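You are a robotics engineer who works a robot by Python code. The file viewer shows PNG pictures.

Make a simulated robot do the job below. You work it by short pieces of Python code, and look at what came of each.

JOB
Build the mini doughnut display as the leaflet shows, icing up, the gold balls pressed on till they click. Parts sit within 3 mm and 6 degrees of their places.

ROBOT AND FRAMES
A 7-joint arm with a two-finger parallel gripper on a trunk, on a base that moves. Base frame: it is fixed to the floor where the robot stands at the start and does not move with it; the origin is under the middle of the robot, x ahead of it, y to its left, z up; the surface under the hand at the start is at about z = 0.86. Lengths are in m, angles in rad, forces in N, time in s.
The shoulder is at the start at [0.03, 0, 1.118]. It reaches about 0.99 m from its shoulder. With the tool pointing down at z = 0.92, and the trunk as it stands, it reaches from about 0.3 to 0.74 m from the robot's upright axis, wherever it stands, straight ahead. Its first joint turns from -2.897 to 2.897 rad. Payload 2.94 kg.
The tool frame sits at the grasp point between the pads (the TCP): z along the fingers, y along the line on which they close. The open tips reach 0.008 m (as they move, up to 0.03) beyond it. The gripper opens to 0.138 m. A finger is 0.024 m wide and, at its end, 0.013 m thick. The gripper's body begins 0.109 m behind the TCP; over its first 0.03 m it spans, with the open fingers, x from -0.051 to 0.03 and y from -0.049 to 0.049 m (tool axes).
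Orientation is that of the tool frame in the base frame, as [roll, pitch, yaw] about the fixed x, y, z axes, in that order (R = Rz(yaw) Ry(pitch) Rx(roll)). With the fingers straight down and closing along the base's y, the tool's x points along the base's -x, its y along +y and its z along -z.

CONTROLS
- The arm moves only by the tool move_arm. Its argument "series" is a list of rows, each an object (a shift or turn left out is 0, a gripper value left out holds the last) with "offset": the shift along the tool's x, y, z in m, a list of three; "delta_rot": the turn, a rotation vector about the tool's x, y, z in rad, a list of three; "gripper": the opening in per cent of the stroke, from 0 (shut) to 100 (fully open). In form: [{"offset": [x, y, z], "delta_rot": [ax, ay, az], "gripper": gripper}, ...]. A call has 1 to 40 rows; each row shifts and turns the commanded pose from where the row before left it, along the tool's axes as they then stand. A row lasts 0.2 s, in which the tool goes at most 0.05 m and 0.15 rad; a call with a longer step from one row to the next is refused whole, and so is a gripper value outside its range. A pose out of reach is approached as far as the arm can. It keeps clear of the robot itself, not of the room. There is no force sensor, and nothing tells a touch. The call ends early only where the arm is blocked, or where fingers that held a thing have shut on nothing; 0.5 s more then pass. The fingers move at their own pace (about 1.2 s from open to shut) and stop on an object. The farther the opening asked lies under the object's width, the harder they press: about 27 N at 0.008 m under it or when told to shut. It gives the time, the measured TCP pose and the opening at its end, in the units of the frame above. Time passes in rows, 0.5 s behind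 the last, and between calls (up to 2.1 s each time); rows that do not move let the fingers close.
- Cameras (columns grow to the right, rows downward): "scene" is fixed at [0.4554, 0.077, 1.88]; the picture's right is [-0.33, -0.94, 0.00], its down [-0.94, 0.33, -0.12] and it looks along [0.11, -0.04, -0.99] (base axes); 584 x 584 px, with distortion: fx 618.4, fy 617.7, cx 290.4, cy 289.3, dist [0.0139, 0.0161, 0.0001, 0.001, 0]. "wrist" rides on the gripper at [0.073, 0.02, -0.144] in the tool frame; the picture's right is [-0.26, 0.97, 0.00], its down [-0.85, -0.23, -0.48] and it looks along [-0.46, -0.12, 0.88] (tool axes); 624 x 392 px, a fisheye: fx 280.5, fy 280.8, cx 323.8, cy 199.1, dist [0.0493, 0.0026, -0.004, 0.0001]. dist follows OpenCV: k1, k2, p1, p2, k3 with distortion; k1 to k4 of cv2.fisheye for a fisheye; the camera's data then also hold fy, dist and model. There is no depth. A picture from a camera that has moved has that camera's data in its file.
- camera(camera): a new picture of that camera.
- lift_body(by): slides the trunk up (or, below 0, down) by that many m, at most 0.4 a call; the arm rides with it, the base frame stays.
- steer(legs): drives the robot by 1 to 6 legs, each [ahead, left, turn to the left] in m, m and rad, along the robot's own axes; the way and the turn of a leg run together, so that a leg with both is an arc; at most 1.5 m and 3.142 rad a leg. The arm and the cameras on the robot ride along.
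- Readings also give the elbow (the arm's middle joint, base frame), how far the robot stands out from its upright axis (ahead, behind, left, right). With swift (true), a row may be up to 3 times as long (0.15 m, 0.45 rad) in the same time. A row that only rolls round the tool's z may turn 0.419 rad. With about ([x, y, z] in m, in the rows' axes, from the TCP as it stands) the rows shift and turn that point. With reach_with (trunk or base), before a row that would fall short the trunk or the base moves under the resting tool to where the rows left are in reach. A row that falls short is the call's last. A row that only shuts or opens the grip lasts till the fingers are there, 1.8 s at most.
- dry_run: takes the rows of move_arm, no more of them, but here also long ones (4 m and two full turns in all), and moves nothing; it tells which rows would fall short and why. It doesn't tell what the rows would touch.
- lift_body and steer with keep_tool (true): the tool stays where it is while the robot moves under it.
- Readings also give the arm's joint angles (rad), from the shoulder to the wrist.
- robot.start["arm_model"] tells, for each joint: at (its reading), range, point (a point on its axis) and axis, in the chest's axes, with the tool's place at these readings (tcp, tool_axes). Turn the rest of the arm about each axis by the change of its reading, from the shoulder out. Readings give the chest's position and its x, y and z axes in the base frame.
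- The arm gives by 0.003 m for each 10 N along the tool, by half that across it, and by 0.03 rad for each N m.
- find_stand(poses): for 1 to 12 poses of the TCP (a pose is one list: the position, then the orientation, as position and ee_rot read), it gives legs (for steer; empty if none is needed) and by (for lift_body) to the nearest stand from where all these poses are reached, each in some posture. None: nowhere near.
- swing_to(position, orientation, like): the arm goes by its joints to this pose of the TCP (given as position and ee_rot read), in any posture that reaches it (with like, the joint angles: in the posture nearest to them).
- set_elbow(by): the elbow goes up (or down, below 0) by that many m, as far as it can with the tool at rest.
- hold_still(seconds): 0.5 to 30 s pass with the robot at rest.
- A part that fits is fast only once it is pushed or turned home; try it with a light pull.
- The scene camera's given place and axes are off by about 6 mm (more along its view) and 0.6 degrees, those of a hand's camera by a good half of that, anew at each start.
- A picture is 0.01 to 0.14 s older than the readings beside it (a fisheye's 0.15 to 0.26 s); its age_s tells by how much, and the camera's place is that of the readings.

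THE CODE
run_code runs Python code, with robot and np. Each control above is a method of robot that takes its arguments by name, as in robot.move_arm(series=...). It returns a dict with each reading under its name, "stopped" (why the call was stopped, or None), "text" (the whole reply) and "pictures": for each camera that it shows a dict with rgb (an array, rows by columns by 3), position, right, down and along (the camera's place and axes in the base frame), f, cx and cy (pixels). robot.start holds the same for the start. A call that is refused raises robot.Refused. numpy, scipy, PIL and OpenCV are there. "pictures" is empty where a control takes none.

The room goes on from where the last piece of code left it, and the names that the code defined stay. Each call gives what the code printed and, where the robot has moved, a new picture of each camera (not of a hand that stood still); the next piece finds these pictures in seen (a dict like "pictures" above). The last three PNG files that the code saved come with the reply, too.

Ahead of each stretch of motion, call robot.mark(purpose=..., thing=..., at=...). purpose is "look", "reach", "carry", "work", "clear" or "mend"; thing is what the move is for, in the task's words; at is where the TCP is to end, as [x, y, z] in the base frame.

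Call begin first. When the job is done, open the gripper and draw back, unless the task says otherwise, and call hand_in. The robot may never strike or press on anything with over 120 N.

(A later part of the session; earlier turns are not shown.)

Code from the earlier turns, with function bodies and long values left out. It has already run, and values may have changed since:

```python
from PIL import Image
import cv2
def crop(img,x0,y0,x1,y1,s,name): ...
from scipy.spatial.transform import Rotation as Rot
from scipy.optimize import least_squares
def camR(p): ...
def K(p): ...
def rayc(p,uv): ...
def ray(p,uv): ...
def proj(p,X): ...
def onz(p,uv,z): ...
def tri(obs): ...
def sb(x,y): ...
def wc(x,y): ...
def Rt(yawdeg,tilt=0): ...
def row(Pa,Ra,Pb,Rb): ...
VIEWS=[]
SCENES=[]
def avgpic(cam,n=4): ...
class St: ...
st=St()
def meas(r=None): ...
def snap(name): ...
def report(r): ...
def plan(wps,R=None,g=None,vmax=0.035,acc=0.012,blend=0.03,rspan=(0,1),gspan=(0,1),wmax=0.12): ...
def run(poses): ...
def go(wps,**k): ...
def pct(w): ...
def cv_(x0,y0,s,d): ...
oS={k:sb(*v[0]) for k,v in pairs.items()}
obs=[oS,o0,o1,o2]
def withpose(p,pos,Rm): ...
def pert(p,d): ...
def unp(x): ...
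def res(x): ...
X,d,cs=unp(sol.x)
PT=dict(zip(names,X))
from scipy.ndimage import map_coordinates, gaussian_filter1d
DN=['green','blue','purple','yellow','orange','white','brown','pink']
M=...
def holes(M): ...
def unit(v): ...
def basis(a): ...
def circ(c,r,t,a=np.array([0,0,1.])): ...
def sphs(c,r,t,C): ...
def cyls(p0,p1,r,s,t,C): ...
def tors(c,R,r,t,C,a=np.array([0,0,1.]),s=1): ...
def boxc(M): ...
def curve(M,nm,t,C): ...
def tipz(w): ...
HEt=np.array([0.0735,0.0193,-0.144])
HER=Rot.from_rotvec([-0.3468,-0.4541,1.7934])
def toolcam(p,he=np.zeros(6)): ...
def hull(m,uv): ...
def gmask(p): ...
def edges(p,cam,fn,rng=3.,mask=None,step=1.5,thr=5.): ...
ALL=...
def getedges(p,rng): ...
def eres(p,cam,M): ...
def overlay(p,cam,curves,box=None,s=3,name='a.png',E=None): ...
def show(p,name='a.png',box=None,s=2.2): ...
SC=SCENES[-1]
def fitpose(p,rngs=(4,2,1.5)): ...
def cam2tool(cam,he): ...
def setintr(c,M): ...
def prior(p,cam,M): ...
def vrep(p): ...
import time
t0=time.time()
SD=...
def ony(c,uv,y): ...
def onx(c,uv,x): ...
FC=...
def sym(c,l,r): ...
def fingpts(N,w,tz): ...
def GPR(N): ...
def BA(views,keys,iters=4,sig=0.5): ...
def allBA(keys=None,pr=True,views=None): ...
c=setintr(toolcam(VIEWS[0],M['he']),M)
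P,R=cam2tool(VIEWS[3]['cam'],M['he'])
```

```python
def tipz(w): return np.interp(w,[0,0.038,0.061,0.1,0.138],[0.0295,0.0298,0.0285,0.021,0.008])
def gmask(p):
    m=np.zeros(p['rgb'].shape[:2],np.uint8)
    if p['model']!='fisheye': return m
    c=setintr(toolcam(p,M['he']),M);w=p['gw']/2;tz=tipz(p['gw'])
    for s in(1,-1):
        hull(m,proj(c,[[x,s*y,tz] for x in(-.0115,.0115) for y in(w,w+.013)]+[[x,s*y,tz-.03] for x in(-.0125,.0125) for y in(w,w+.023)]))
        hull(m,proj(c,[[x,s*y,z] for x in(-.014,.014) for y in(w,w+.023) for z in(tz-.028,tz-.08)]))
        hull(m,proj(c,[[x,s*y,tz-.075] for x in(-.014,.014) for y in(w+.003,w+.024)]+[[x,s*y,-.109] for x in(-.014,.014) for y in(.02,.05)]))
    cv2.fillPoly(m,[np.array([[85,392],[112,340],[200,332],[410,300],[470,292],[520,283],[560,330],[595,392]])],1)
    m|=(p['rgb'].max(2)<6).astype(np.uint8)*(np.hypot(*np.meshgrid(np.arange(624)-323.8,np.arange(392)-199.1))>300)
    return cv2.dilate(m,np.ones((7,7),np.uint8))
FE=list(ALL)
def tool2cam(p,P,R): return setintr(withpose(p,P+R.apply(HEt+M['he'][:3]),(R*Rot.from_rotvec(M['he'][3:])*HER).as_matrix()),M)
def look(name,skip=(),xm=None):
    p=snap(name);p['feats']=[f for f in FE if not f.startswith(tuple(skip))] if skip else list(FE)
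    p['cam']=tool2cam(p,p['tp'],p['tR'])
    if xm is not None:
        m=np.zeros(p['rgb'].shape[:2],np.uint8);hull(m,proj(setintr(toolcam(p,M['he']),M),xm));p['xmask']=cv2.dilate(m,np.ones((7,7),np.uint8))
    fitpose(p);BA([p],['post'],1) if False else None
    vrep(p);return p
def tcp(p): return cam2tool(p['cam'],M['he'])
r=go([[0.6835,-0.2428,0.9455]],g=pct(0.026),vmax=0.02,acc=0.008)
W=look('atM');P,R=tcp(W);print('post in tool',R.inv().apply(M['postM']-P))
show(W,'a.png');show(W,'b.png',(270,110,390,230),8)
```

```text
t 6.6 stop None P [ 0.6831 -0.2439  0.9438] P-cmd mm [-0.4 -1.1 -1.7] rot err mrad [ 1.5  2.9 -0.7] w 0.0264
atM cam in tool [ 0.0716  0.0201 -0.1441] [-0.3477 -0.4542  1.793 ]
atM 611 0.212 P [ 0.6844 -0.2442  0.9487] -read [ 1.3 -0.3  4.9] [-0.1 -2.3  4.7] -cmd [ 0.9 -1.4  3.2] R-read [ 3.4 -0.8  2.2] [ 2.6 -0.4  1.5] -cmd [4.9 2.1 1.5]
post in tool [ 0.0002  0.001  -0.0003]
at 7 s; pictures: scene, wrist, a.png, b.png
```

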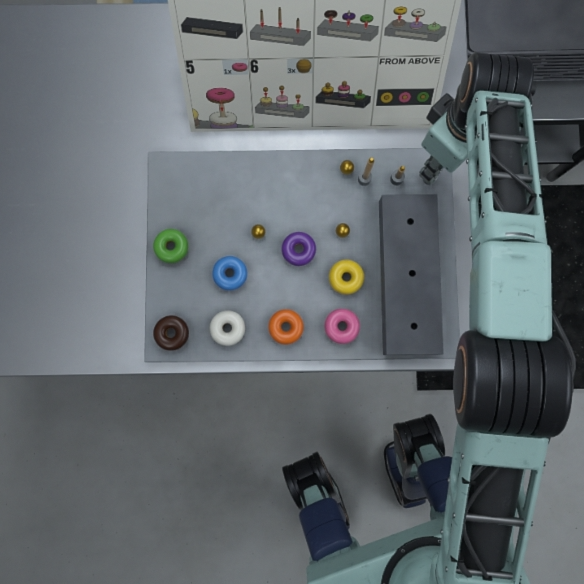

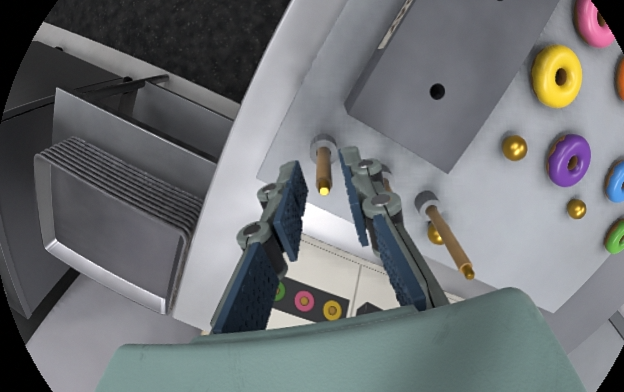

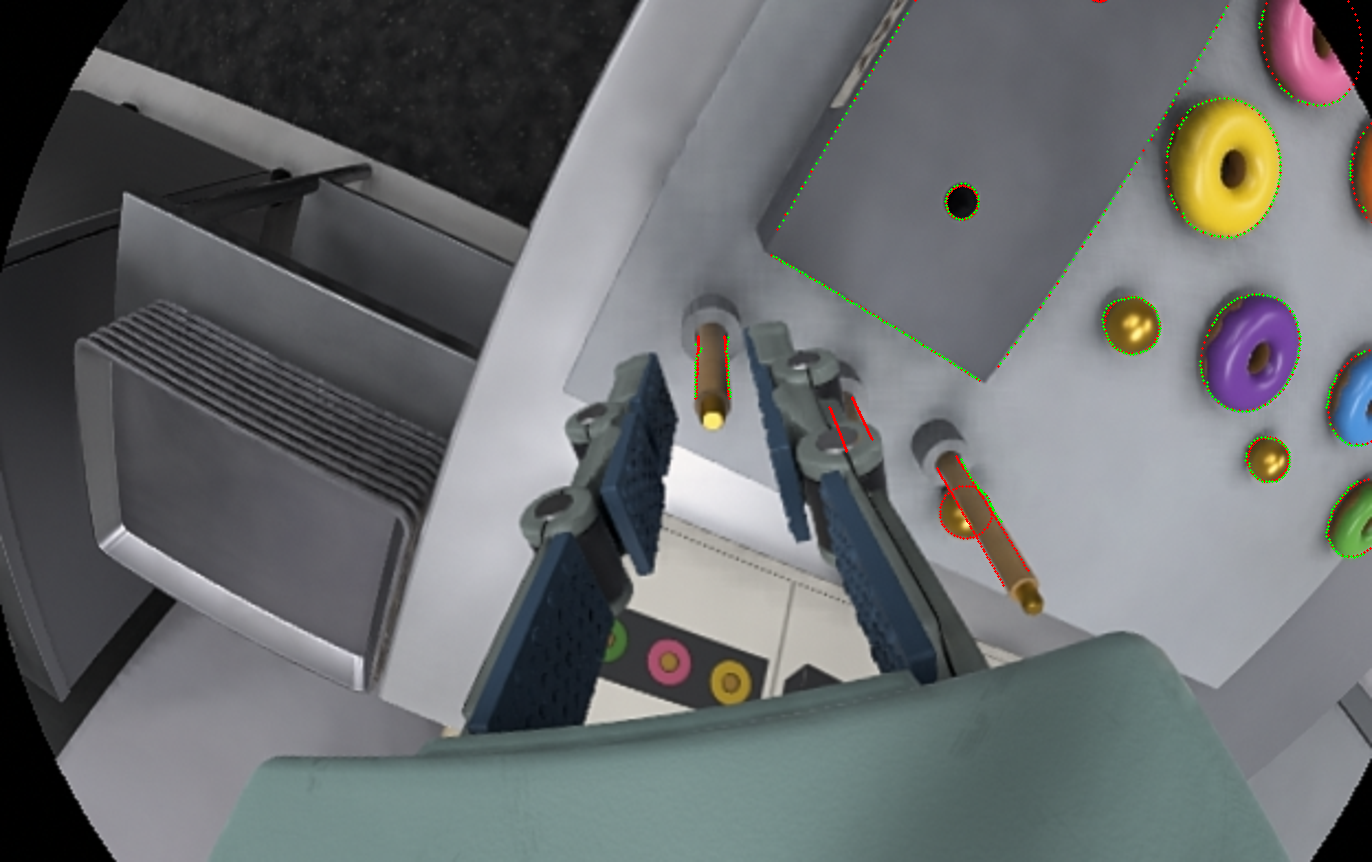

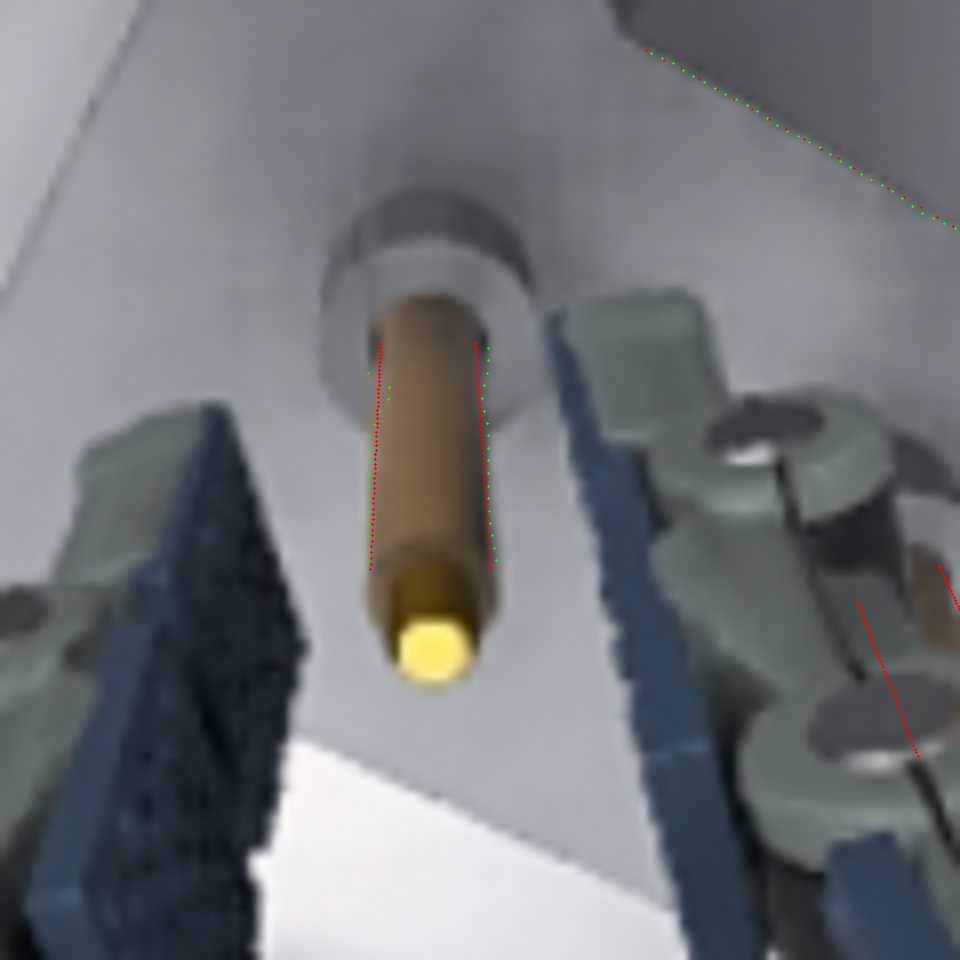

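```python
print(W['age_s'],seen['wrist']['age_s'],seen['wrist']['position'],W['position'],np.std(seen['wrist']['rgb']-W['rgbf']))
q=robot.camera(camera='wrist');print({k:v for k,v in q.items() if k!='pictures'});q=q['pictures']['wrist'];print(q['age_s'],q['position'],np.std(q['rgb']-W['rgbf']))
W['pts']=cv_(270,110,8,dict(postM=(436,651)))
for i in range(3): print(fitpose(W));vrep(W)
import copy
Msave=copy.deepcopy(M)
allBA();
```

```text
0.249 0.249 [ 0.6101 -0.2561  1.0881] [ 0.6101 -0.2561  1.0881] 3.1172354
{'stopped': None, 'text': 'taken', 'taken': ''}
0.249 [ 0.6101 -0.2561  1.0881] 5.1519275
(618, np.float64(0.22818794075841753))
atM 618 0.228 P [ 0.6844 -0.2442  0.9484] -read [ 1.3 -0.3  4.6] [-0.  -2.4  4.5] -cmd [ 0.9 -1.4  2.9] R-read [ 5.  -1.2  2.4] [ 4.2 -0.8  1.7] -cmd [6.5 1.7 1.7]
(618, np.float64(0.22841018757713955))
atM 618 0.228 P [ 0.6844 -0.2442  0.9484] -read [ 1.3 -0.3  4.6] [-0.  -2.4  4.5] -cmd [ 0.9 -1.4  2.9] R-read [ 5.  -1.2  2.4] [ 4.2 -0.8  1.7] -cmd [6.5 1.7 1.7]
(618, np.float64(0.22841081768216945))
atM 618 0.228 P [ 0.6844 -0.2442  0.9484] -read [ 1.3 -0.3  4.6] [-0.  -2.4  4.5] -cmd [ 0.9 -1.4  2.9] R-read [ 5.  -1.2  2.4] [ 4.2 -0.8  1.7] -cmd [6.5 1.7 1.7]
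base [ 537.3  -149.35 -328.58] +- [0.51 0.35 1.36]
bdim [259.85  89.75 906.86  85.05   5.3 ] +- [0.43 0.16 1.17 0.16 0.05]
don [877.87  14.23  14.34] +- [1.18 0.17 0.15]
ball [877.99  11.77] +- [1.19 0.04]
post [4.75 3.   8.  ] +- [0.05 1.   1.  ]
green [715.92 206.7 ] +- [0.71 0.7 ]
blue [639.82 128.82] +- [0.61 0.56]
purple [640.46   7.09] +- [0.53 0.41]
yellow [569.81 -51.52] +- [0.51 0.37]
orange [524.98  70.24] +- [0.57 0.49]
white [554.94 161.58] +- [0.63 0.61]
brown [577.84 251.28] +- [0.71 0.75]
pink [495.89 -16.78] +- [0.55 0.42]
ball1 [ 745.34 -116.67] +- [0.58 0.4 ]
ball2 [645.68 -72.66] +- [0.51 0.37]
ball3 [690.66  61.08] +- [0.58 0.5 ]
postL [ 718.8  -138.9   968.01] +- [0.56 0.36 1.24]
postM [ 683.39 -243.11  948.67] +- [0.58 0.38 1.27]
postS [ 700.76 -190.69  928.74] +- [0.65 0.43 1.43]
he [-2.53  0.53  0.02 -4.44 -5.13  0.74] +- [0.43 0.25 1.1  2.06 2.02 1.48]
intr [-0.    0.36 -1.23] +- [0.32 0.6  0.55]
gv [-0.21 -0.17 -0.    0.38 -0.21 -0.07] +- [0.35 0.36 0.35 1.03 1.03 1.04]
fing [11.27 12.7  13.55 35.18 14.64 75.31] +- [0.13 0.38 0.34 0.82 0.33 0.75]
fw [137.96  61.04  38.3 ] +- [0.7  0.41 0.35]
fz [ 8.09 28.91 29.82] +- [0.78 0.92 0.92]
start 815 0.142 P [0.4303 0.0262 1.1235] -read [-1.7 -0.  -1.2] [-1.2  0.4  1. ] -cmd [-1.4 -0.3 -0.5] R-read [-0.7  1.1  1.5] [-1.2  1.8 -1.1] -cmd [-1.3  0.1  0.9]
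afterdrive 893 0.124 P [0.4998 0.0266 1.1234] -read [-0.4 -0.5 -0.6] [ 0.7 -0.1 -0.6] -cmd [-0.4 -0.5 -0.6] R-read [-1.4  2.1  1.6] [-1.9  1.2  1.7] -cmd [-2.   1.1  3. ]
way1 914 0.172 P [ 0.6001 -0.1504  1.0591] -read [-1.1  1.5 -0.9] [-0.5  1.7 -0.5] -cmd [ 0.1 -0.4 -0.9] R-read [ 0.   0.1 -6.8] [ 0.5 -0.2 -4.1] -cmd [ 3.9  3.2 -2. ]
preM 720 0.177 P [ 0.6837 -0.245   0.9927] -read [ 0.7 -1.1 -0.9] [-0.3  0.  -1.6] -cmd [ 0.7 -1.  -2.3] R-read [ 0.4 -1.9  2.1] [-0.2 -2.4  1.9] -cmd [0.1 0.2 1.3]
atM 621 0.196 P [ 0.6844 -0.2439  0.9464] -read [1.3 0.  2.6] [ 0.2 -1.7  2.5] -cmd [ 0.9 -1.1  0.9] R-read [4.7 0.8 1.6] [3.9 0.9 1.3] -cmd [6.2 3.7 0.9]
at 7 s; pictures: none, as the robot has not moved
```

```python
M.update(copy.deepcopy(Msave));Wold=VIEWS.pop()
for p in [SC]+VIEWS: setintr(p['cam'],M);fitpose(p)
W=look('atM2',skip=('ball1',))
print(W['rgbf'].mean(),Wold['rgbf'].mean())
dd=W['rgbf']-Wold['rgbf']*W['rgbf'].mean()/Wold['rgbf'].mean()
Image.fromarray(np.clip(128+4*dd,0,255).astype(np.uint8)).resize((1248,784)).save('a.png')
```

```text
atM2 cam in tool [ 0.0716  0.0201 -0.1441] [-0.3477 -0.4542  1.793 ]
atM2 601 0.229 P [ 0.6844 -0.2442  0.9486] -read [ 1.3 -0.3  4.8] [-0.1 -2.3  4.7] -cmd [ 0.9 -1.4  3.1] R-read [ 3.8 -1.3  2.3] [ 3.  -0.9  1.6] -cmd [5.3 1.6 1.6]
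108.67271 107.40413
at 7 s; pictures: a.png
```

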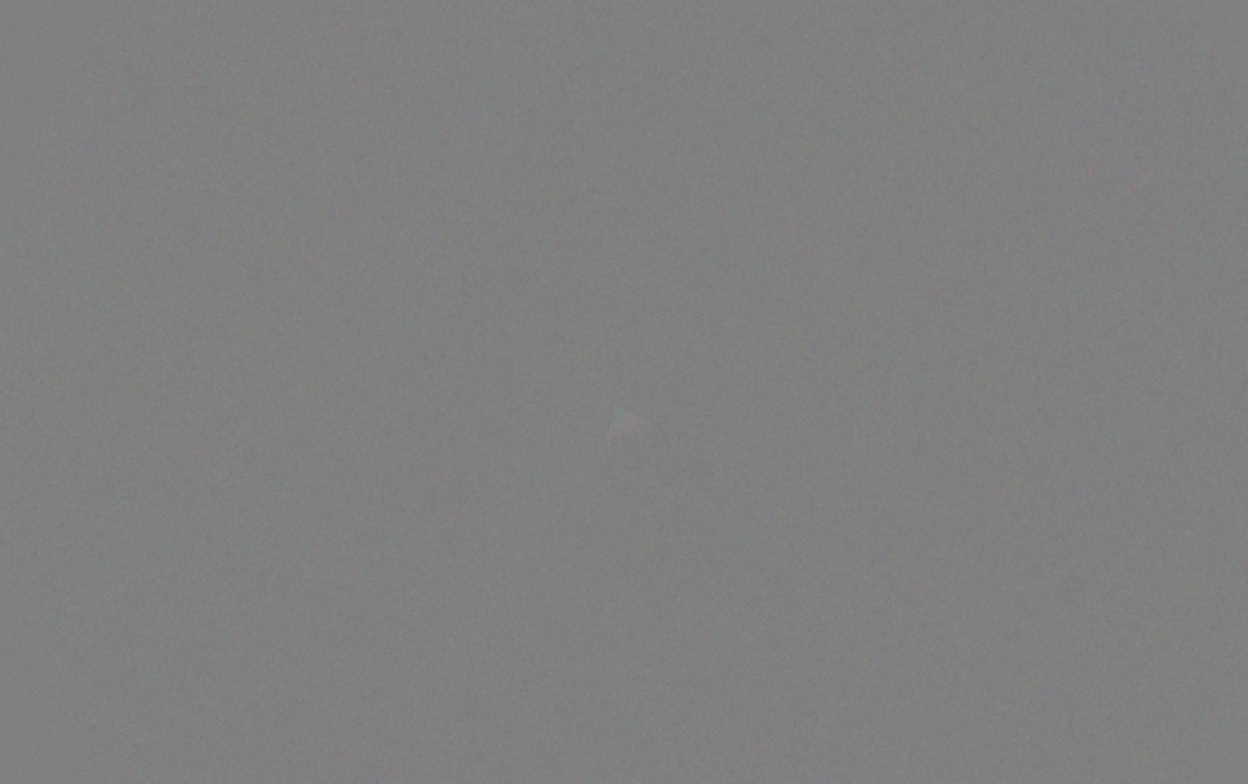

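```python
def rest(s=0.5):
    r=robot.hold_still(seconds=s);st.last=r;report(r);return r
Wold=VIEWS.pop()
rest();W=look('atM3',skip=('ball1',))
dd=W['rgbf']-Wold['rgbf']*W['rgbf'].mean()/Wold['rgbf'].mean()
Image.fromarray(np.clip(128+4*dd,0,255).astype(np.uint8)).resize((1248,784)).save('a.png')
```

```text
t 7.1 stop None P [ 0.6833 -0.244   0.9441] P-cmd mm [-0.2 -1.2 -1.4] rot err mrad [ 1.5  2.9 -0.7] w 0.0264
atM3 cam in tool [ 0.0717  0.0202 -0.144 ] [-0.3476 -0.4554  1.7926]
atM3 612 0.203 P [ 0.6833 -0.2437  0.9443] -read [-0.   0.3  0.2] [-1.4 -1.8  0.1] -cmd [-0.2 -0.9 -1.2] R-read [ 4.  -3.   2.2] [ 3.7 -1.7  1.5] -cmd [ 5.5 -0.1  1.5]
at 7 s; pictures: scene, wrist, a.png
```

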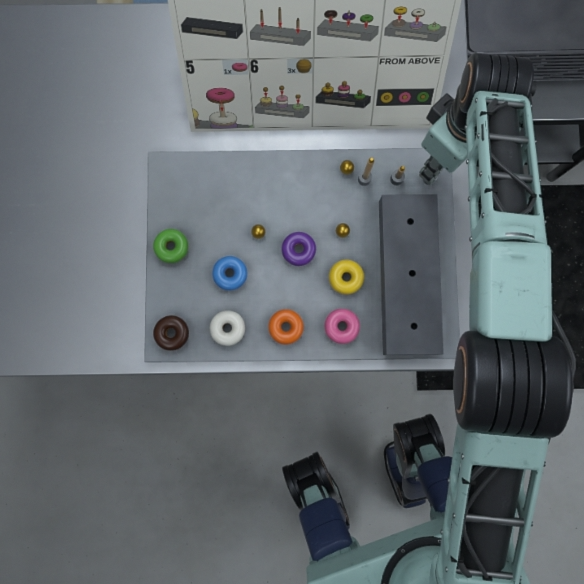

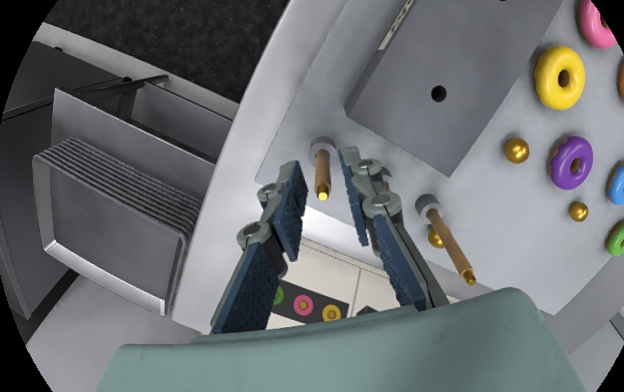

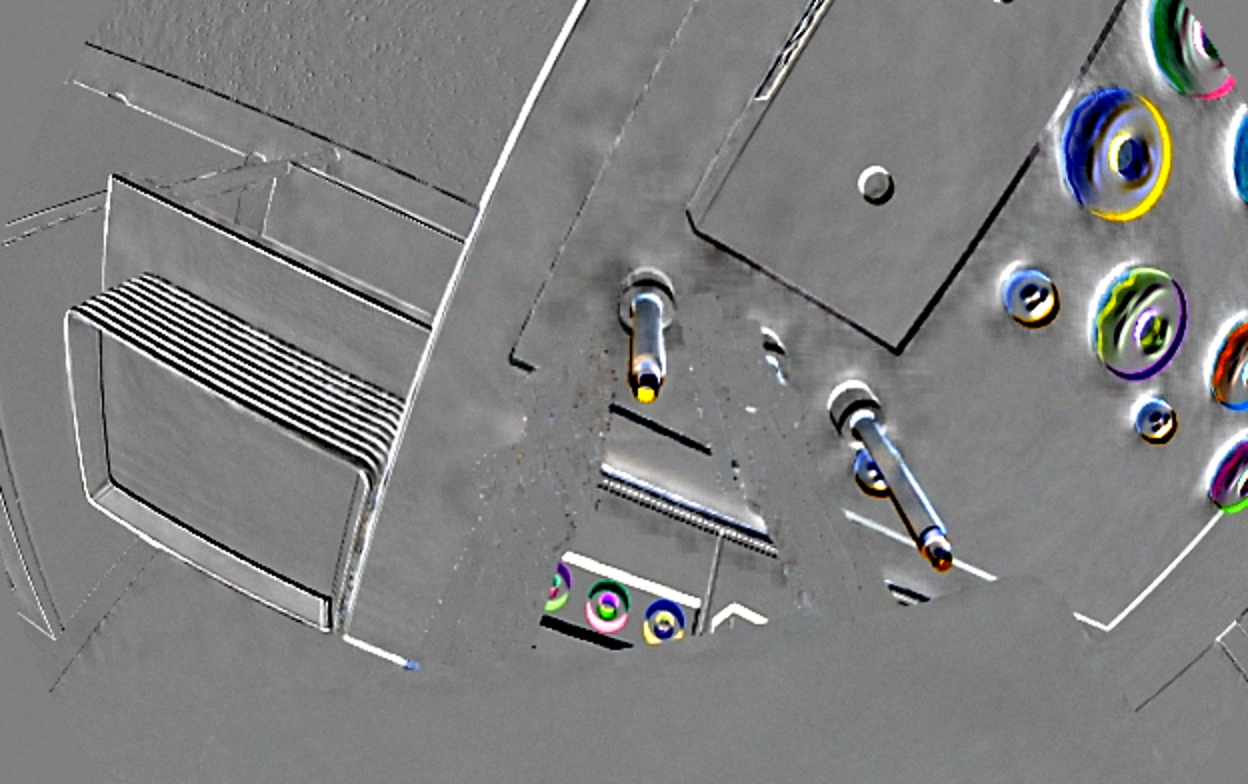

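```python
def prior(p,cam,M):
    if p['model']!='fisheye':
        return np.r_[(cam['position']-p['position'])/[.005,.005,.01],(Rot.from_matrix(camR(cam))*Rot.from_matrix(camR(p)).inv()).as_rotvec()/.008]
    P,R=cam2tool(cam,M['he']);P2,R2=cam2tool(p,M['gv']);k=p.get('k',1)
    return np.r_[(P-p['tp'])/.0008,(R*p['tR'].inv()).as_rotvec()/.002,(P-P2)/.0008,(R*R2.inv()).as_rotvec()/.002]/k
for p,k in zip(VIEWS,(1.3,1.5,2.5,1.5)): p['k']=k
def pinc(p,guess,r=6):
    x,y=np.round(guess).astype(int);a=p['rgbf'][y-r:y+r+1,x-r:x+r+1];v=a[...,0]+a[...,1]-1.0*a[...,2]
    w=np.clip((v-0.6*v.max())/(0.25*v.max()),0,1);yy,xx=np.mgrid[y-r:y+r+1,x-r:x+r+1];return np.array([(w*xx).sum(),(w*yy).sum()])/w.sum()
for p in VIEWS[3:]:
    g=proj(p['cam'],M['postM'])[0];p['pts']={'postM':pinc(p,g)};print(g,p['pts'])
allBA();P,R=tcp(W);print('post in tool',R.inv().apply(M['postM']-P))
t=np.linspace(0,2*np.pi,40);pm=M['postM']
overlay(W,W['cam'],[circ(pm,.003,t),circ(pm-[0,0,.009],.005,t),circ(np.r_[pm[:2],.885],.011,t),circ(np.r_[pm[:2],.866],.011,t)],(290,120,360,210),12,'a.png')
```

```text
[324.4555 162.3805] {'postM': array([324.4293, 162.8419])}
[322.3509 195.0925] {'postM': array([322.4055, 196.0598])}
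base [ 537.87 -149.34 -329.23] +- [0.58 0.44 1.52]
bdim [259.52  89.67 908.33  84.85   5.33] +- [0.51 0.19 1.24 0.18 0.05]
don [879.38  14.28  14.24] +- [1.26 0.16 0.15]
ball [879.43  11.76] +- [1.27 0.05]
post [4.72 3.   8.  ] +- [0.05 1.   1.  ]
green [716.09 206.05] +- [0.82 0.84]
blue [640.14 128.29] +- [0.7  0.68]
purple [640.83   6.82] +- [0.62 0.52]
yellow [570.27 -51.65] +- [0.58 0.46]
orange [525.55  69.82] +- [0.64 0.59]
white [555.42 160.93] +- [0.7  0.72]
brown [578.26 250.4 ] +- [0.8  0.89]
pink [496.46 -17.  ] +- [0.61 0.51]
ball1 [ 745.78 -116.86] +- [0.71 0.51]
ball2 [646.1  -72.82] +- [0.6  0.47]
ball3 [690.96  60.68] +- [0.68 0.61]
postL [ 719.14 -138.93  969.42] +- [0.67 0.47 1.29]
postM [ 683.74 -243.02  950.06] +- [0.68 0.5  1.43]
postS [ 701.12 -190.73  930.11] +- [0.74 0.53 1.49]
he [-2.72  0.76  0.7  -2.06 -5.39  0.97] +- [0.45 0.28 1.11 2.19 2.16 1.58]
intr [-0.76  0.17 -1.38] +- [0.34 0.61 0.57]
gv [-0.23 -0.07  0.12  0.26 -0.44 -0.09] +- [0.41 0.41 0.41 1.25 1.27 1.27]
fing [11.26 12.5  13.65 34.64 14.75 74.71] +- [0.13 0.38 0.35 0.83 0.33 0.76]
fw [137.86  60.96  38.21] +- [0.7  0.41 0.35]
fz [ 8.04 28.73 29.65] +- [0.78 0.92 0.92]
start 815 0.146 P [0.4314 0.0261 1.1236] -read [-0.6 -0.1 -1.1] [-0.1  0.4  1. ] -cmd [-0.3 -0.4 -0.4] R-read [-0.   1.7  1.1] [-0.4  2.1 -1.4] -cmd [-0.6  0.7  0.5]
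afterdrive 893 0.125 P [0.5006 0.0265 1.1236] -read [ 0.4 -0.6 -0.4] [ 1.6 -0.  -0.5] -cmd [ 0.4 -0.6 -0.4] R-read [-0.9  2.3  1.4] [-1.3  1.2  1.5] -cmd [-1.5  1.3  2.8]
way1 912 0.159 P [ 0.6001 -0.15    1.0602] -read [-1.1  1.9  0.2] [-0.5  2.3  0.5] -cmd [0.1 0.  0.2] R-read [-1.3 -1.  -8.1] [-0.6 -1.5 -5.4] -cmd [ 2.6  2.1 -3.3]
preM 726 0.169 P [ 0.684  -0.2448  0.9938] -read [ 1.  -0.9  0.2] [ 0.1  0.3 -0.7] -cmd [ 1.  -0.8 -1.2] R-read [ 0.8 -1.4  1.6] [ 0.4 -2.1  1.5] -cmd [0.5 0.7 0.9]
atM3 613 0.192 P [ 0.6835 -0.2434  0.9444] -read [0.2 0.6 0.3] [-1.  -1.   0.2] -cmd [-0.  -0.6 -1.1] R-read [ 1.5 -0.9  0.7] [1.5 0.  0.2] -cmd [ 3.   2.  -0.1]
post in tool [-0.0004  0.0003 -0.0056]
at 7 s; pictures: a.png
```

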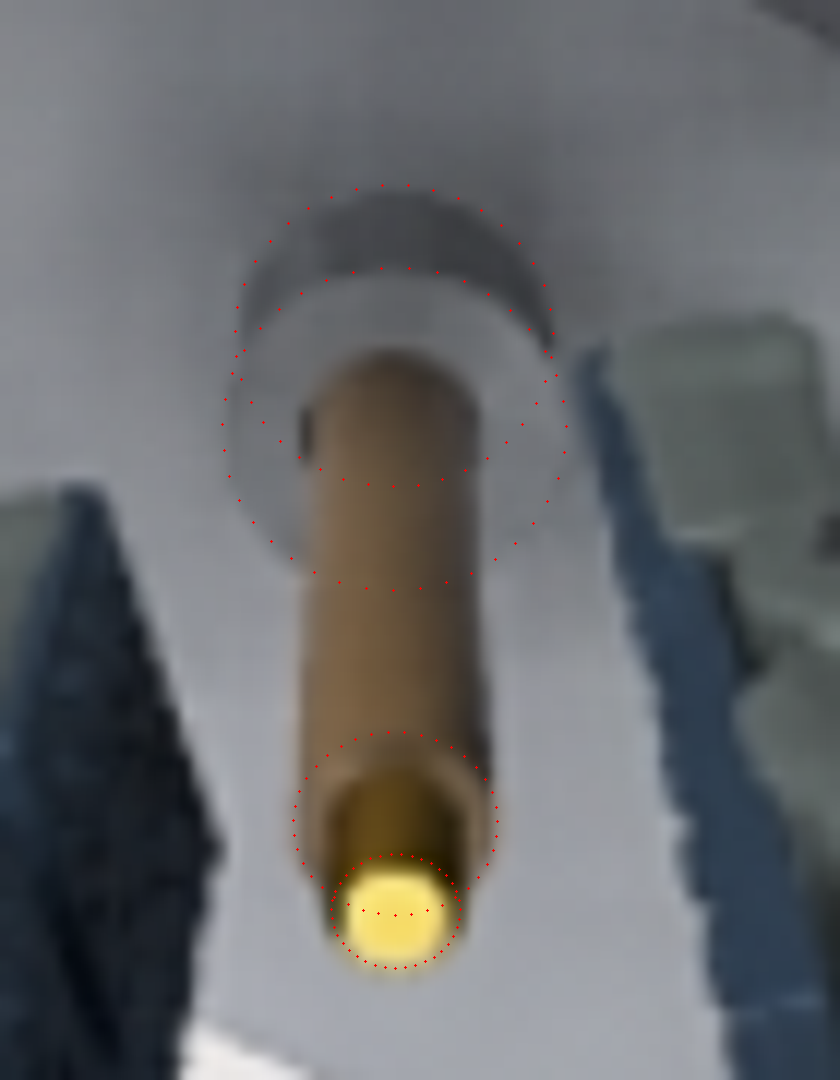

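```python
def grip(g,n=0): return run([(st.P,st.R,g)]+[(st.P,st.R,None)]*n)
def go(wps,settle=2,**k):
    ps=plan(wps,**k);return run(ps+[(ps[-1][0],ps[-1][1],None)]*settle)
grip(0,1)
G=look('gripM',skip=('ball1','postM'))
assert 0.005<st.last['gripper_width']<0.012
H=holes(M)['near'];print(H)
robot.mark(purpose='carry',thing='medium post',at=[H[0],H[1],0.96])
FE=[f for f in FE if not f.startswith('postM')]
go([np.r_[st.P[:2],1.025],np.r_[H[:2],1.025],np.r_[H[:2],0.997]],blend=[0.035,0.02],acc=0.008)
pm_=[[x,y,z] for x in(-.005,.005) for y in(-.005,.005) for z in(-.01,.078)]
W=look('overNear',xm=pm_)
crop(G['rgb'],280,110,370,215,10,'a.png');crop(W['rgb'],280,110,370,215,10,'b.png');show(W,'c.png')
```

```text
t 8.1 stop None P [ 0.6833 -0.244   0.944 ] P-cmd mm [-0.2 -1.2 -1.5] rot err mrad [ 1.5  2.9 -0.7] w 0.0096
gripM cam in tool [ 0.0717  0.0202 -0.1441] [-0.3476 -0.4554  1.7926]
gripM 640 0.218 P [ 0.6836 -0.2435  0.9442] -read [0.3 0.5 0.2] [-0.8 -1.1 -0.1] -cmd [ 0.1 -0.7 -1.3] R-read [2.4 0.7 0.5] [2.4 1.6 0.1] -cmd [ 3.9  3.6 -0.3]
[ 0.4576 -0.1219  0.9083]
t 11.4 stop None P [ 0.4598 -0.1223  0.9971] P-cmd mm [ 2.2 -0.4  0.1] rot err mrad [ 2.4  1.1 -0.7] w 0.0096
overNear cam in tool [ 0.0735  0.0192 -0.1438] [-0.3458 -0.4545  1.7929]
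overNear 478 0.281 P [ 0.4626 -0.1245  0.996 ] -read [ 2.8 -2.2 -1.1] [ 3.1 -2.  -0.9] -cmd [ 5.  -2.6 -1. ] R-read [ 5.5 10.   8.8] [6.5 9.4 8.6] -cmd [ 7.9 11.1  8. ]
at 11 s; pictures: scene, wrist, a.png, b.png, c.png
```

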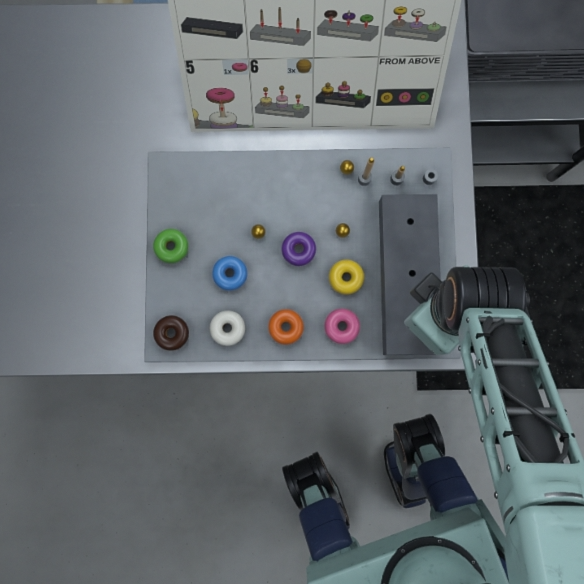

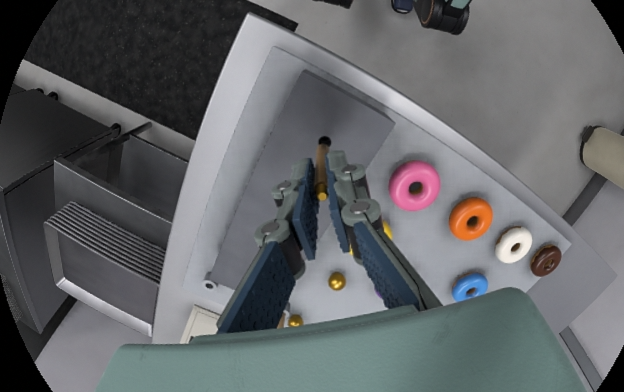

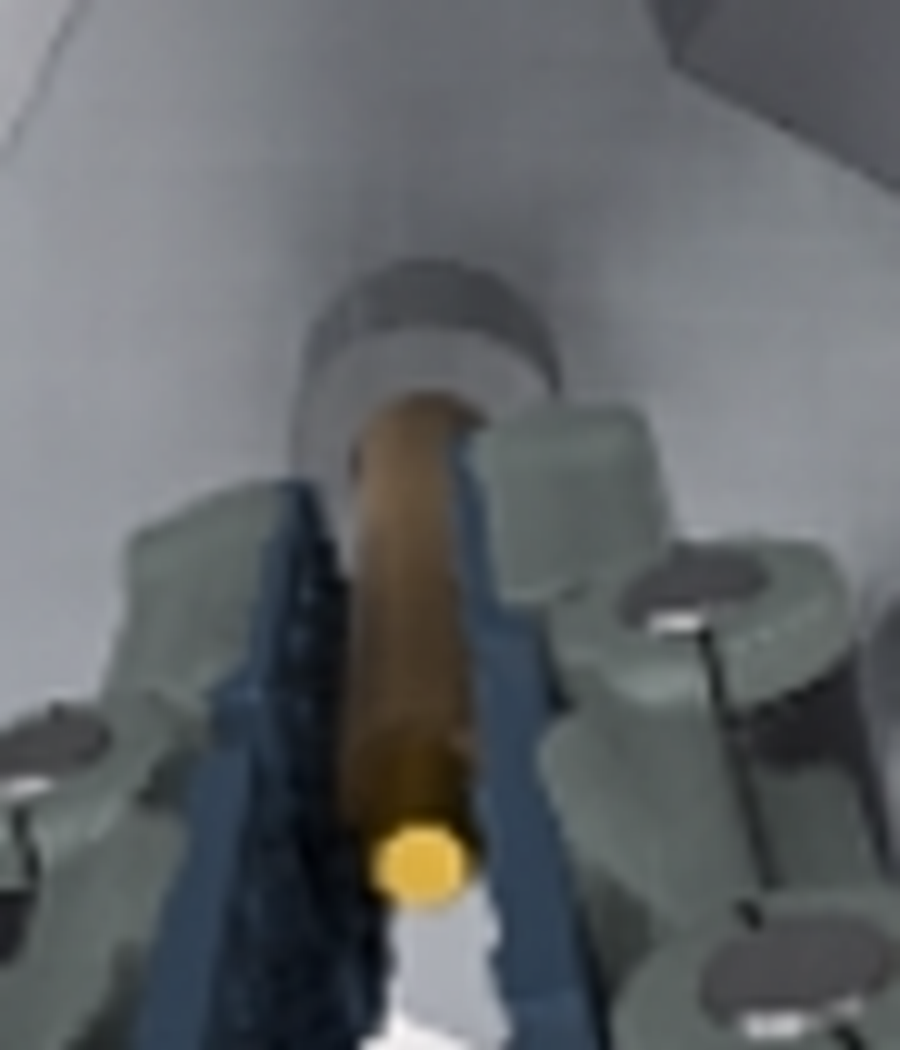

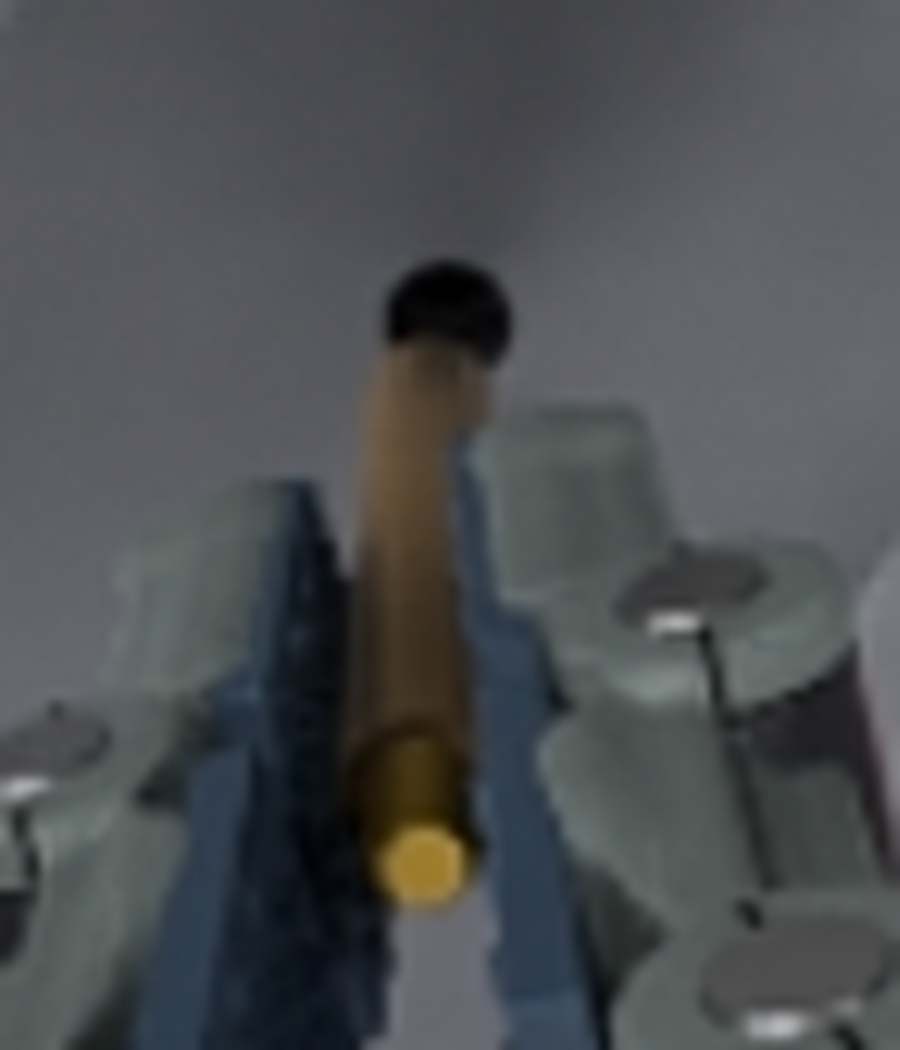

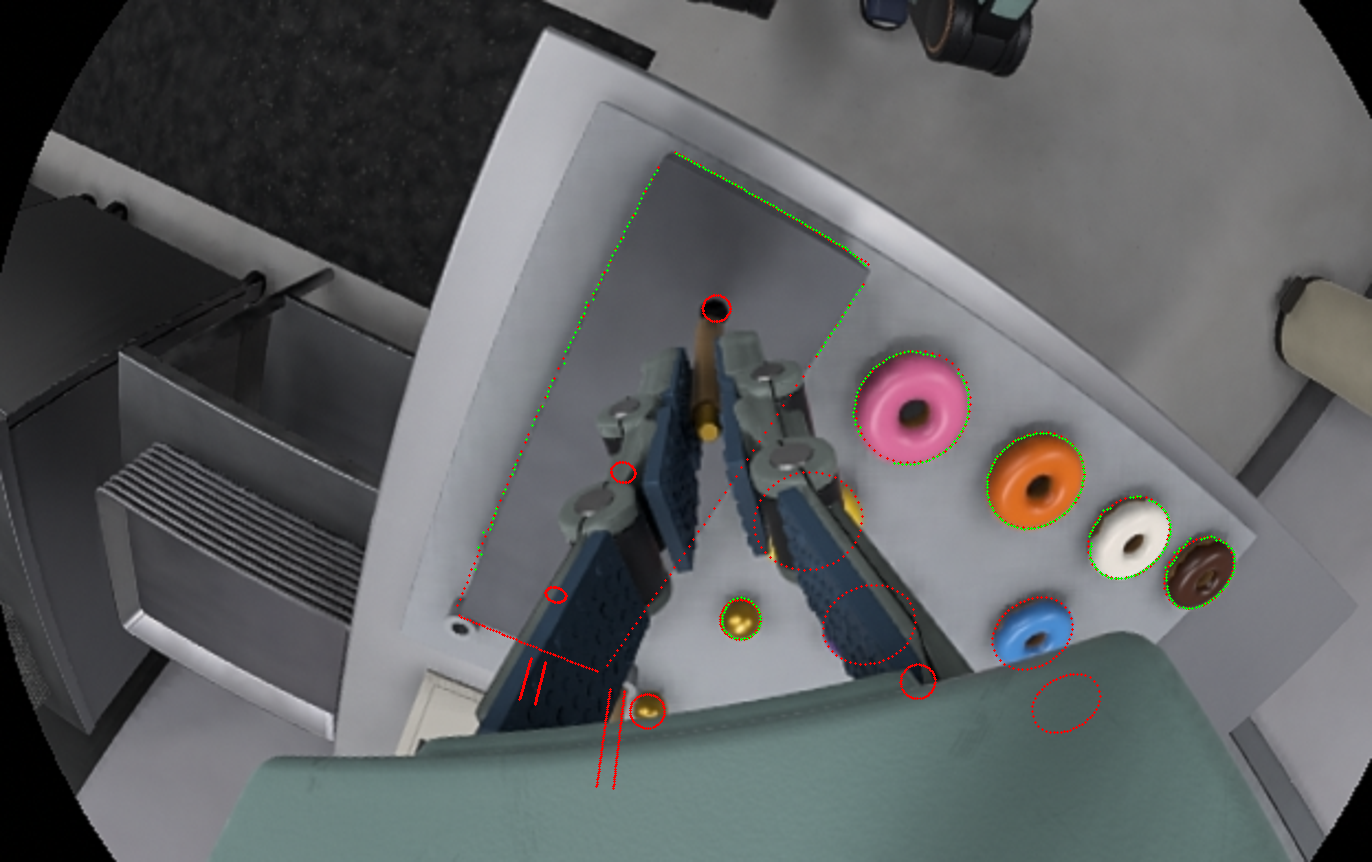

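```python
M['mat']=np.array([0.866,-0.3235,0,0,0,0.])
uu=np.array([np.cos(-.3235),np.sin(-.3235),0]);vv=np.array([-uu[1],uu[0],0])
a=onz(SC['cam'],[oS['mat_nl'],oS['mat_nr'],oS['mat_fl']],0.866)
M['mat'][2:]=[a[0]@uu,a[2]@uu,a[1]@vv,a[0]@vv];print(M['mat'],a@uu,a@vv)
curve0=curve
def curve(M,nm,t,C):
    if nm.startswith('b_'):
        X=curve0(M,'e_'+nm[2],t,C).copy();X[:,2]=M['mat'][0];return X
    if nm.startswith('m_'):
        m=M['mat'];u=np.array([np.cos(m[1]),np.sin(m[1]),0]);v=np.array([-u[1],u[0],0])
        c=[u*m[i]+v*m[j]+[0,0,m[0]] for i,j in[(2,4),(3,4),(3,5),(2,5)]];i=int(nm[2]);return c[i]+(c[(i+1)%4]-c[i])*(0.02+0.96*t[:,None])
    return curve0(M,nm,t,C)
def getedges(p,rng):
    m=gmask(p)|p.get('xmask',0);c=p['cam'];p['E']={};C=c['position']
    bc=boxc(M);mb=np.zeros_like(m);hull(mb,proj(c,np.concatenate([curve(M,k+str(i),np.linspace(-.03,1.03,9),C) for k in('e_','b_') for i in range(4)])));mb=cv2.dilate(mb,np.ones((9,9),np.uint8))
    for nm in p['feats']:
        nms=[nm];mm=m
        if nm.startswith('e_'):
            i=int(nm[2]);n=np.cross(bc[(i+1)%4]-bc[i],[0,0,1.])
            if (C-bc[i])@n>0:
                t=np.array([.5,.51]);A=proj(c,curve(M,nm,t,C));B=proj(c,curve(M,'b_'+nm[2],t,C));tg=unit(A[1]-A[0]);sep=abs(tg[0]*(B[0]-A[0])[1]-tg[1]*(B[0]-A[0])[0])
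                nms=['b_'+nm[2]]+([nm] if sep>rng+2.5 else [])
        if nm.startswith('m_'): mm=m|mb
        for k in nms:
            e=edges(p,c,lambda t:curve(M,k,t,C),rng,mm,step=0.8 if k[0]=='h' else 1.5,thr=4)
            if len(e[0])>3: p['E'][k]=e
def heldmask(p,X,d=3):
    m=np.zeros(p['rgb'].shape[:2],np.uint8);hull(m,proj(setintr(toolcam(p,M['he']),M),X));return cv2.dilate(m,np.ones((d,d),np.uint8))
tt=np.linspace(0,2*np.pi,40)
def postpts(z0,z1,x=-.0006): return np.r_[circ(np.array([x,0,z0]),.005,tt),circ(np.array([x,0,z1]),.005,tt)]
W['xmask']=heldmask(W,postpts(-.006,.078));W['cam']=tool2cam(W,W['tp'],W['tR'])
for p in [SC]+VIEWS: print(fitpose(p,(3,2,1.5)))
G['k']=3
allBA([k for k in M])
show(W,'a.png',(280,110,370,215),10);show(W,'b.png')
```

```text
[ 0.866  -0.3235  0.4233  0.7817 -0.0519  0.4668] [0.4233 0.421  0.7817] [ 0.4668 -0.0519  0.466 ]
(1030, np.float64(0.1534061355893963))
(973, np.float64(0.1685301999511624))
(1007, np.float64(0.143644346428161))
(955, np.float64(0.1599298435422173))
(814, np.float64(0.18393200045506966))
(680, np.float64(0.19813404185599087))
(688, np.float64(0.22064607839996253))
(503, np.float64(0.17491782881997564))
base [ 537.83 -149.   -330.17] +- [0.53 0.38 1.37]
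bdim [259.56  89.65 908.64  84.85   5.39] +- [0.46 0.17 1.2  0.16 0.03]
don [879.8   14.37  14.16] +- [1.21 0.13 0.12]
ball [879.89  11.76] +- [1.22 0.04]
post [4.76 3.   8.  ] +- [0.04 1.   1.  ]
green [716.28 206.16] +- [0.78 0.77]
blue [640.3  128.41] +- [0.66 0.61]
purple [640.9    7.04] +- [0.59 0.46]
yellow [570.29 -51.35] +- [0.54 0.4 ]
orange [525.72  70.04] +- [0.59 0.52]
white [555.65 161.13] +- [0.66 0.65]
brown [578.56 250.54] +- [0.75 0.81]
pink [496.53 -16.77] +- [0.55 0.44]
ball1 [ 745.69 -116.66] +- [0.68 0.47]
ball2 [646.11 -72.6 ] +- [0.57 0.42]
ball3 [691.02  60.88] +- [0.65 0.56]
postL [ 718.85 -138.66  969.9 ] +- [0.63 0.43 1.25]
postM [ 683.63 -242.71  950.9 ] +- [0.65 0.45 1.29]
postS [ 701.17 -190.6   930.18] +- [0.64 0.44 1.33]
he [-2.66  0.71  0.57 -2.68 -6.11  1.11] +- [0.43 0.26 1.1  1.99 1.97 1.5 ]
intr [-0.72  0.25 -1.19] +- [0.29 0.56 0.52]
gv [-0.23 -0.08  0.13  0.5  -0.27 -0.27] +- [0.38 0.39 0.38 1.13 1.14 1.14]
fing [11.26 12.56 13.64 34.78 14.73 74.86] +- [0.13 0.38 0.34 0.82 0.33 0.75]
fw [137.93  61.    38.24] +- [0.69 0.4  0.35]
fz [ 8.05 28.79 29.71] +- [0.78 0.91 0.92]
mat [ 869.68 -323.5   423.3   781.66  -51.86  466.84] +- [  1.25 100.   100.   100.   100.   100.  ]
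start 973 0.154 P [0.4315 0.0263 1.1237] -read [-0.5  0.1 -1. ] [-0.   0.5  1.1] -cmd [-0.2 -0.2 -0.3] R-read [-0.   1.1  0.8] [-0.7  1.7 -1.6] -cmd [-0.6  0.1  0.2]
afterdrive 1007 0.133 P [0.5008 0.0266 1.1237] -read [ 0.6 -0.5 -0.3] [ 1.7  0.1 -0.4] -cmd [ 0.6 -0.5 -0.3] R-read [-1.   2.1  1. ] [-1.7  1.1  1.3] -cmd [-1.6  1.1  2.4]
way1 955 0.162 P [ 0.6001 -0.1496  1.0604] -read [-1.1  2.3  0.4] [-0.6  2.6  0.7] -cmd [0.1 0.4 0.4] R-read [-1.8 -1.5 -8.8] [-1.4 -2.  -5.9] -cmd [ 2.1  1.6 -4. ]
preM 814 0.183 P [ 0.684  -0.2446  0.9939] -read [ 1.  -0.7  0.3] [ 0.1  0.5 -0.5] -cmd [ 1.  -0.6 -1.1] R-read [ 0.8 -1.2  1.3] [ 0.1 -1.8  1.4] -cmd [0.5 0.9 0.5]
atM3 677 0.187 P [ 0.6835 -0.2431  0.9444] -read [0.2 0.9 0.3] [-0.9 -0.8  0.1] -cmd [ 0.  -0.3 -1.1] R-read [ 1.9 -0.6  0.4] [1.6 0.4 0.2] -cmd [ 3.4  2.4 -0.3]
gripM 688 0.181 P [ 0.6836 -0.2432  0.9443] -read [0.3 0.8 0.3] [-0.8 -0.9  0. ] -cmd [ 0.1 -0.4 -1.2] R-read [2.5 0.2 0.3] [2.3 1.1 0.1] -cmd [ 4.   3.1 -0.5]
overNear 503 0.169 P [ 0.4595 -0.123   0.9968] -read [-0.3 -0.7 -0.3] [-0.  -0.5 -0.1] -cmd [ 1.9 -1.  -0.2] R-read [-0.4  0.3  0.2] [ 0.3 -0.2  0.2] -cmd [ 2.   1.4 -0.5]
at 11 s; pictures: a.png, b.png
```

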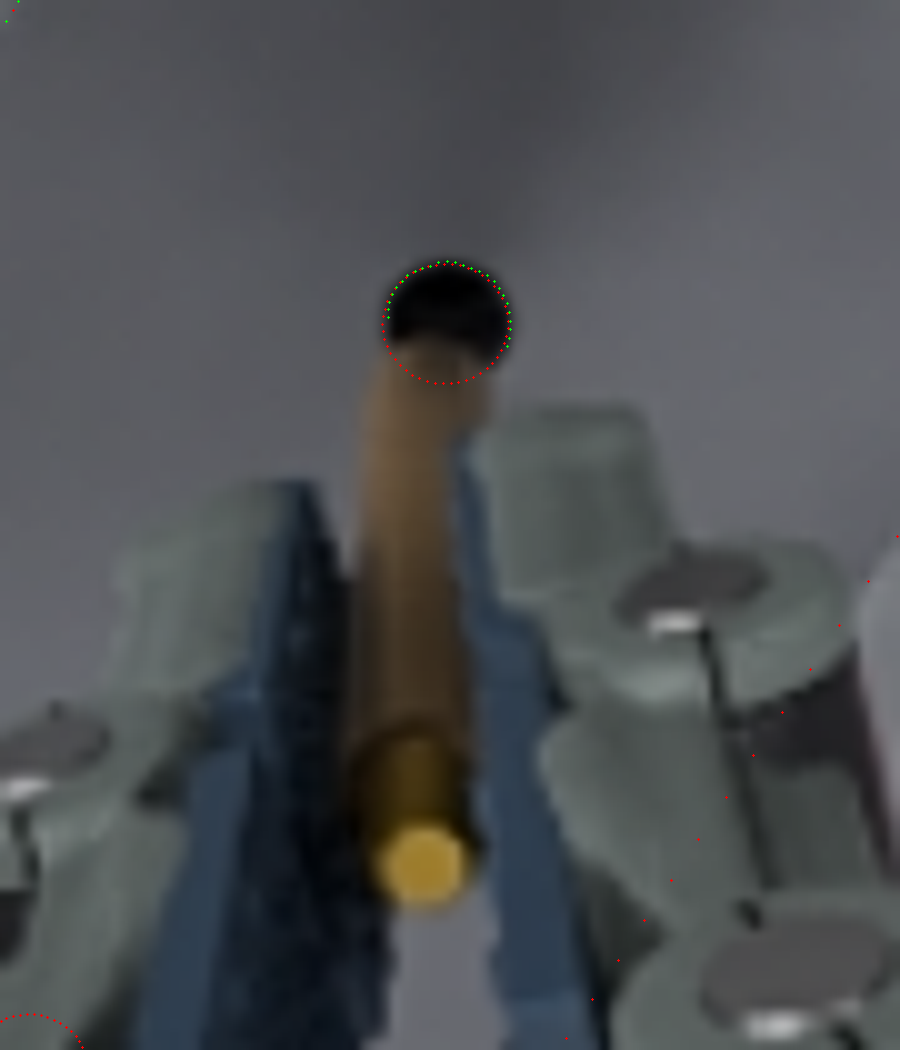

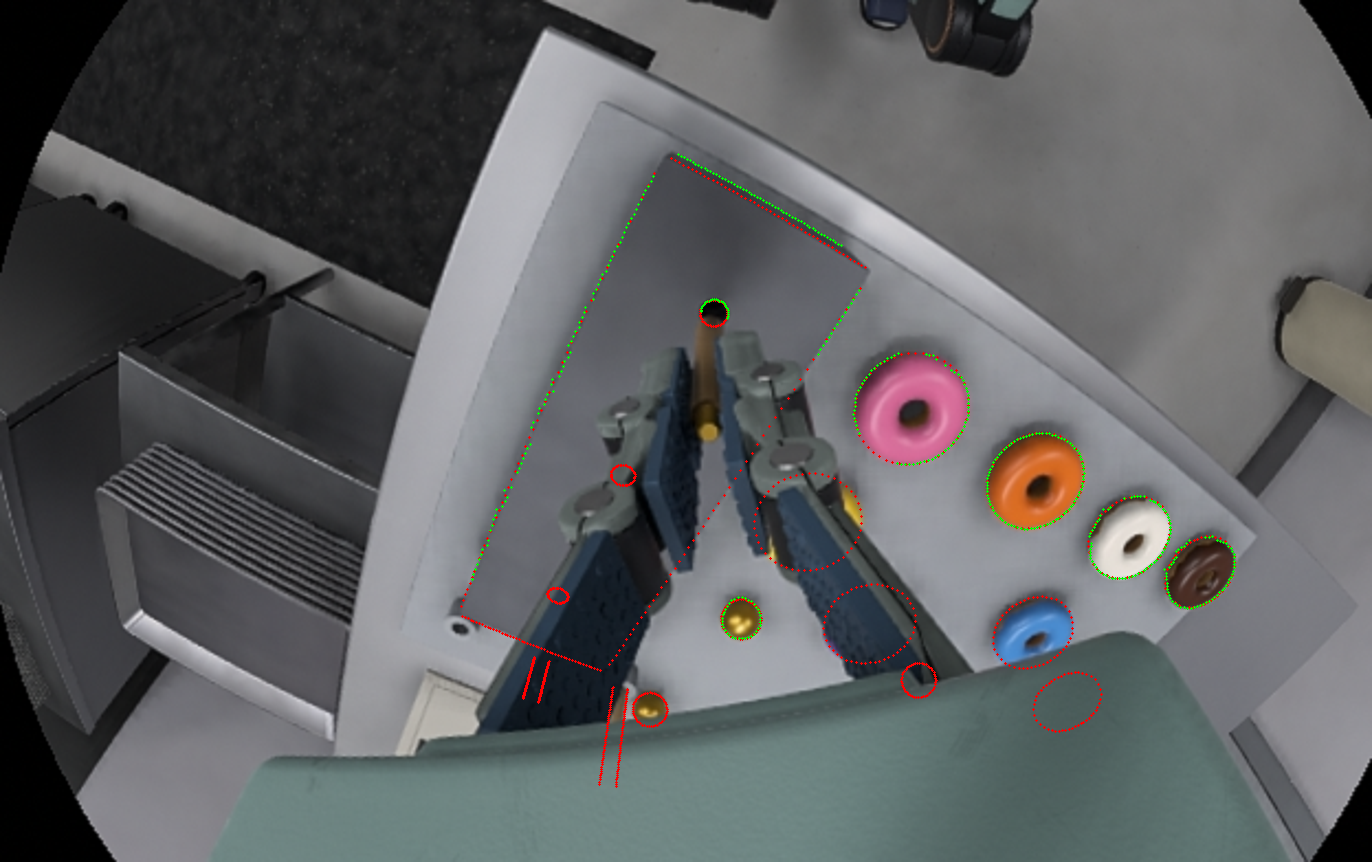

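```python
Pg,Rg=tcp(G);ct=setintr(toolcam(W,M['he']),M)
top=Rg.inv().apply(M['postM']-Pg);bot=Rg.inv().apply(np.r_[M['postM'][:2],0.8685]-Pg);print('top,bot in tool',top*1e3,bot*1e3)
for p in(VIEWS[4],G,W):
    uv=pinc(p,proj(ct,top)[0]);print(uv,onz(ct,uv,top[2])*1e3)
def fitcirc(p,cam,c0,r,trange=(0,1),mask=None,rngs=(2.5,1.5),freer=False,thr=4):
    x=np.r_[c0[:2],r]
    for rng in rngs:
        fn=lambda t,x:circ(np.r_[x[:2],c0[2]],x[2],2*np.pi*(trange[0]+t*(trange[1]-trange[0])))
        e=edges(p,cam,lambda t:fn(t,x),rng,mask,0.7,thr)
        s=least_squares(lambda y:np.r_[((proj(cam,fn(e[0],y))-e[1])*e[2]).sum(1)/.2,(y[2]-r)/(1e-3 if freer else 1e-6)],x,loss='soft_l1',x_scale=1e-3);x=s.x
    return np.r_[x[:2],c0[2]],x[2],e
cb,rb,e=fitcirc(W,ct,bot,.005,(-.2,.25));print('bottom seen',cb*1e3)
P,R=tcp(W);H=holes(M)['near']
print('hole-bottom',(H-(P+R.apply(bot)))*1e3,(H-(P+R.apply(cb)))*1e3,'top',(H-(P+R.apply(top)))*1e3)
overlay(W,ct,[circ(bot,.005,tt),circ(top,.003,tt)],(305,130,340,165),25,'a.png',{'a':e})
```

```text
top,bot in tool [-0.2145  0.4697 -6.5904] [-0.3058  0.061  75.8113]
[322.4055 196.0598] [[-0.2088  0.2365 -6.5904]]
[321.753  196.1953] [[-0.1951 -0.1358 -6.5904]]
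[321.9713 196.086 ] [[-0.1608 -0.0005 -6.5904]]
bottom seen [-0.9064  0.4193 75.8113]
hole-bottom [ -2.0801   1.1313 -12.3725] [ -2.4732   0.553  -12.3731] top [ -1.9424   0.9611 -94.775 ]
at 11 s; pictures: a.png
```

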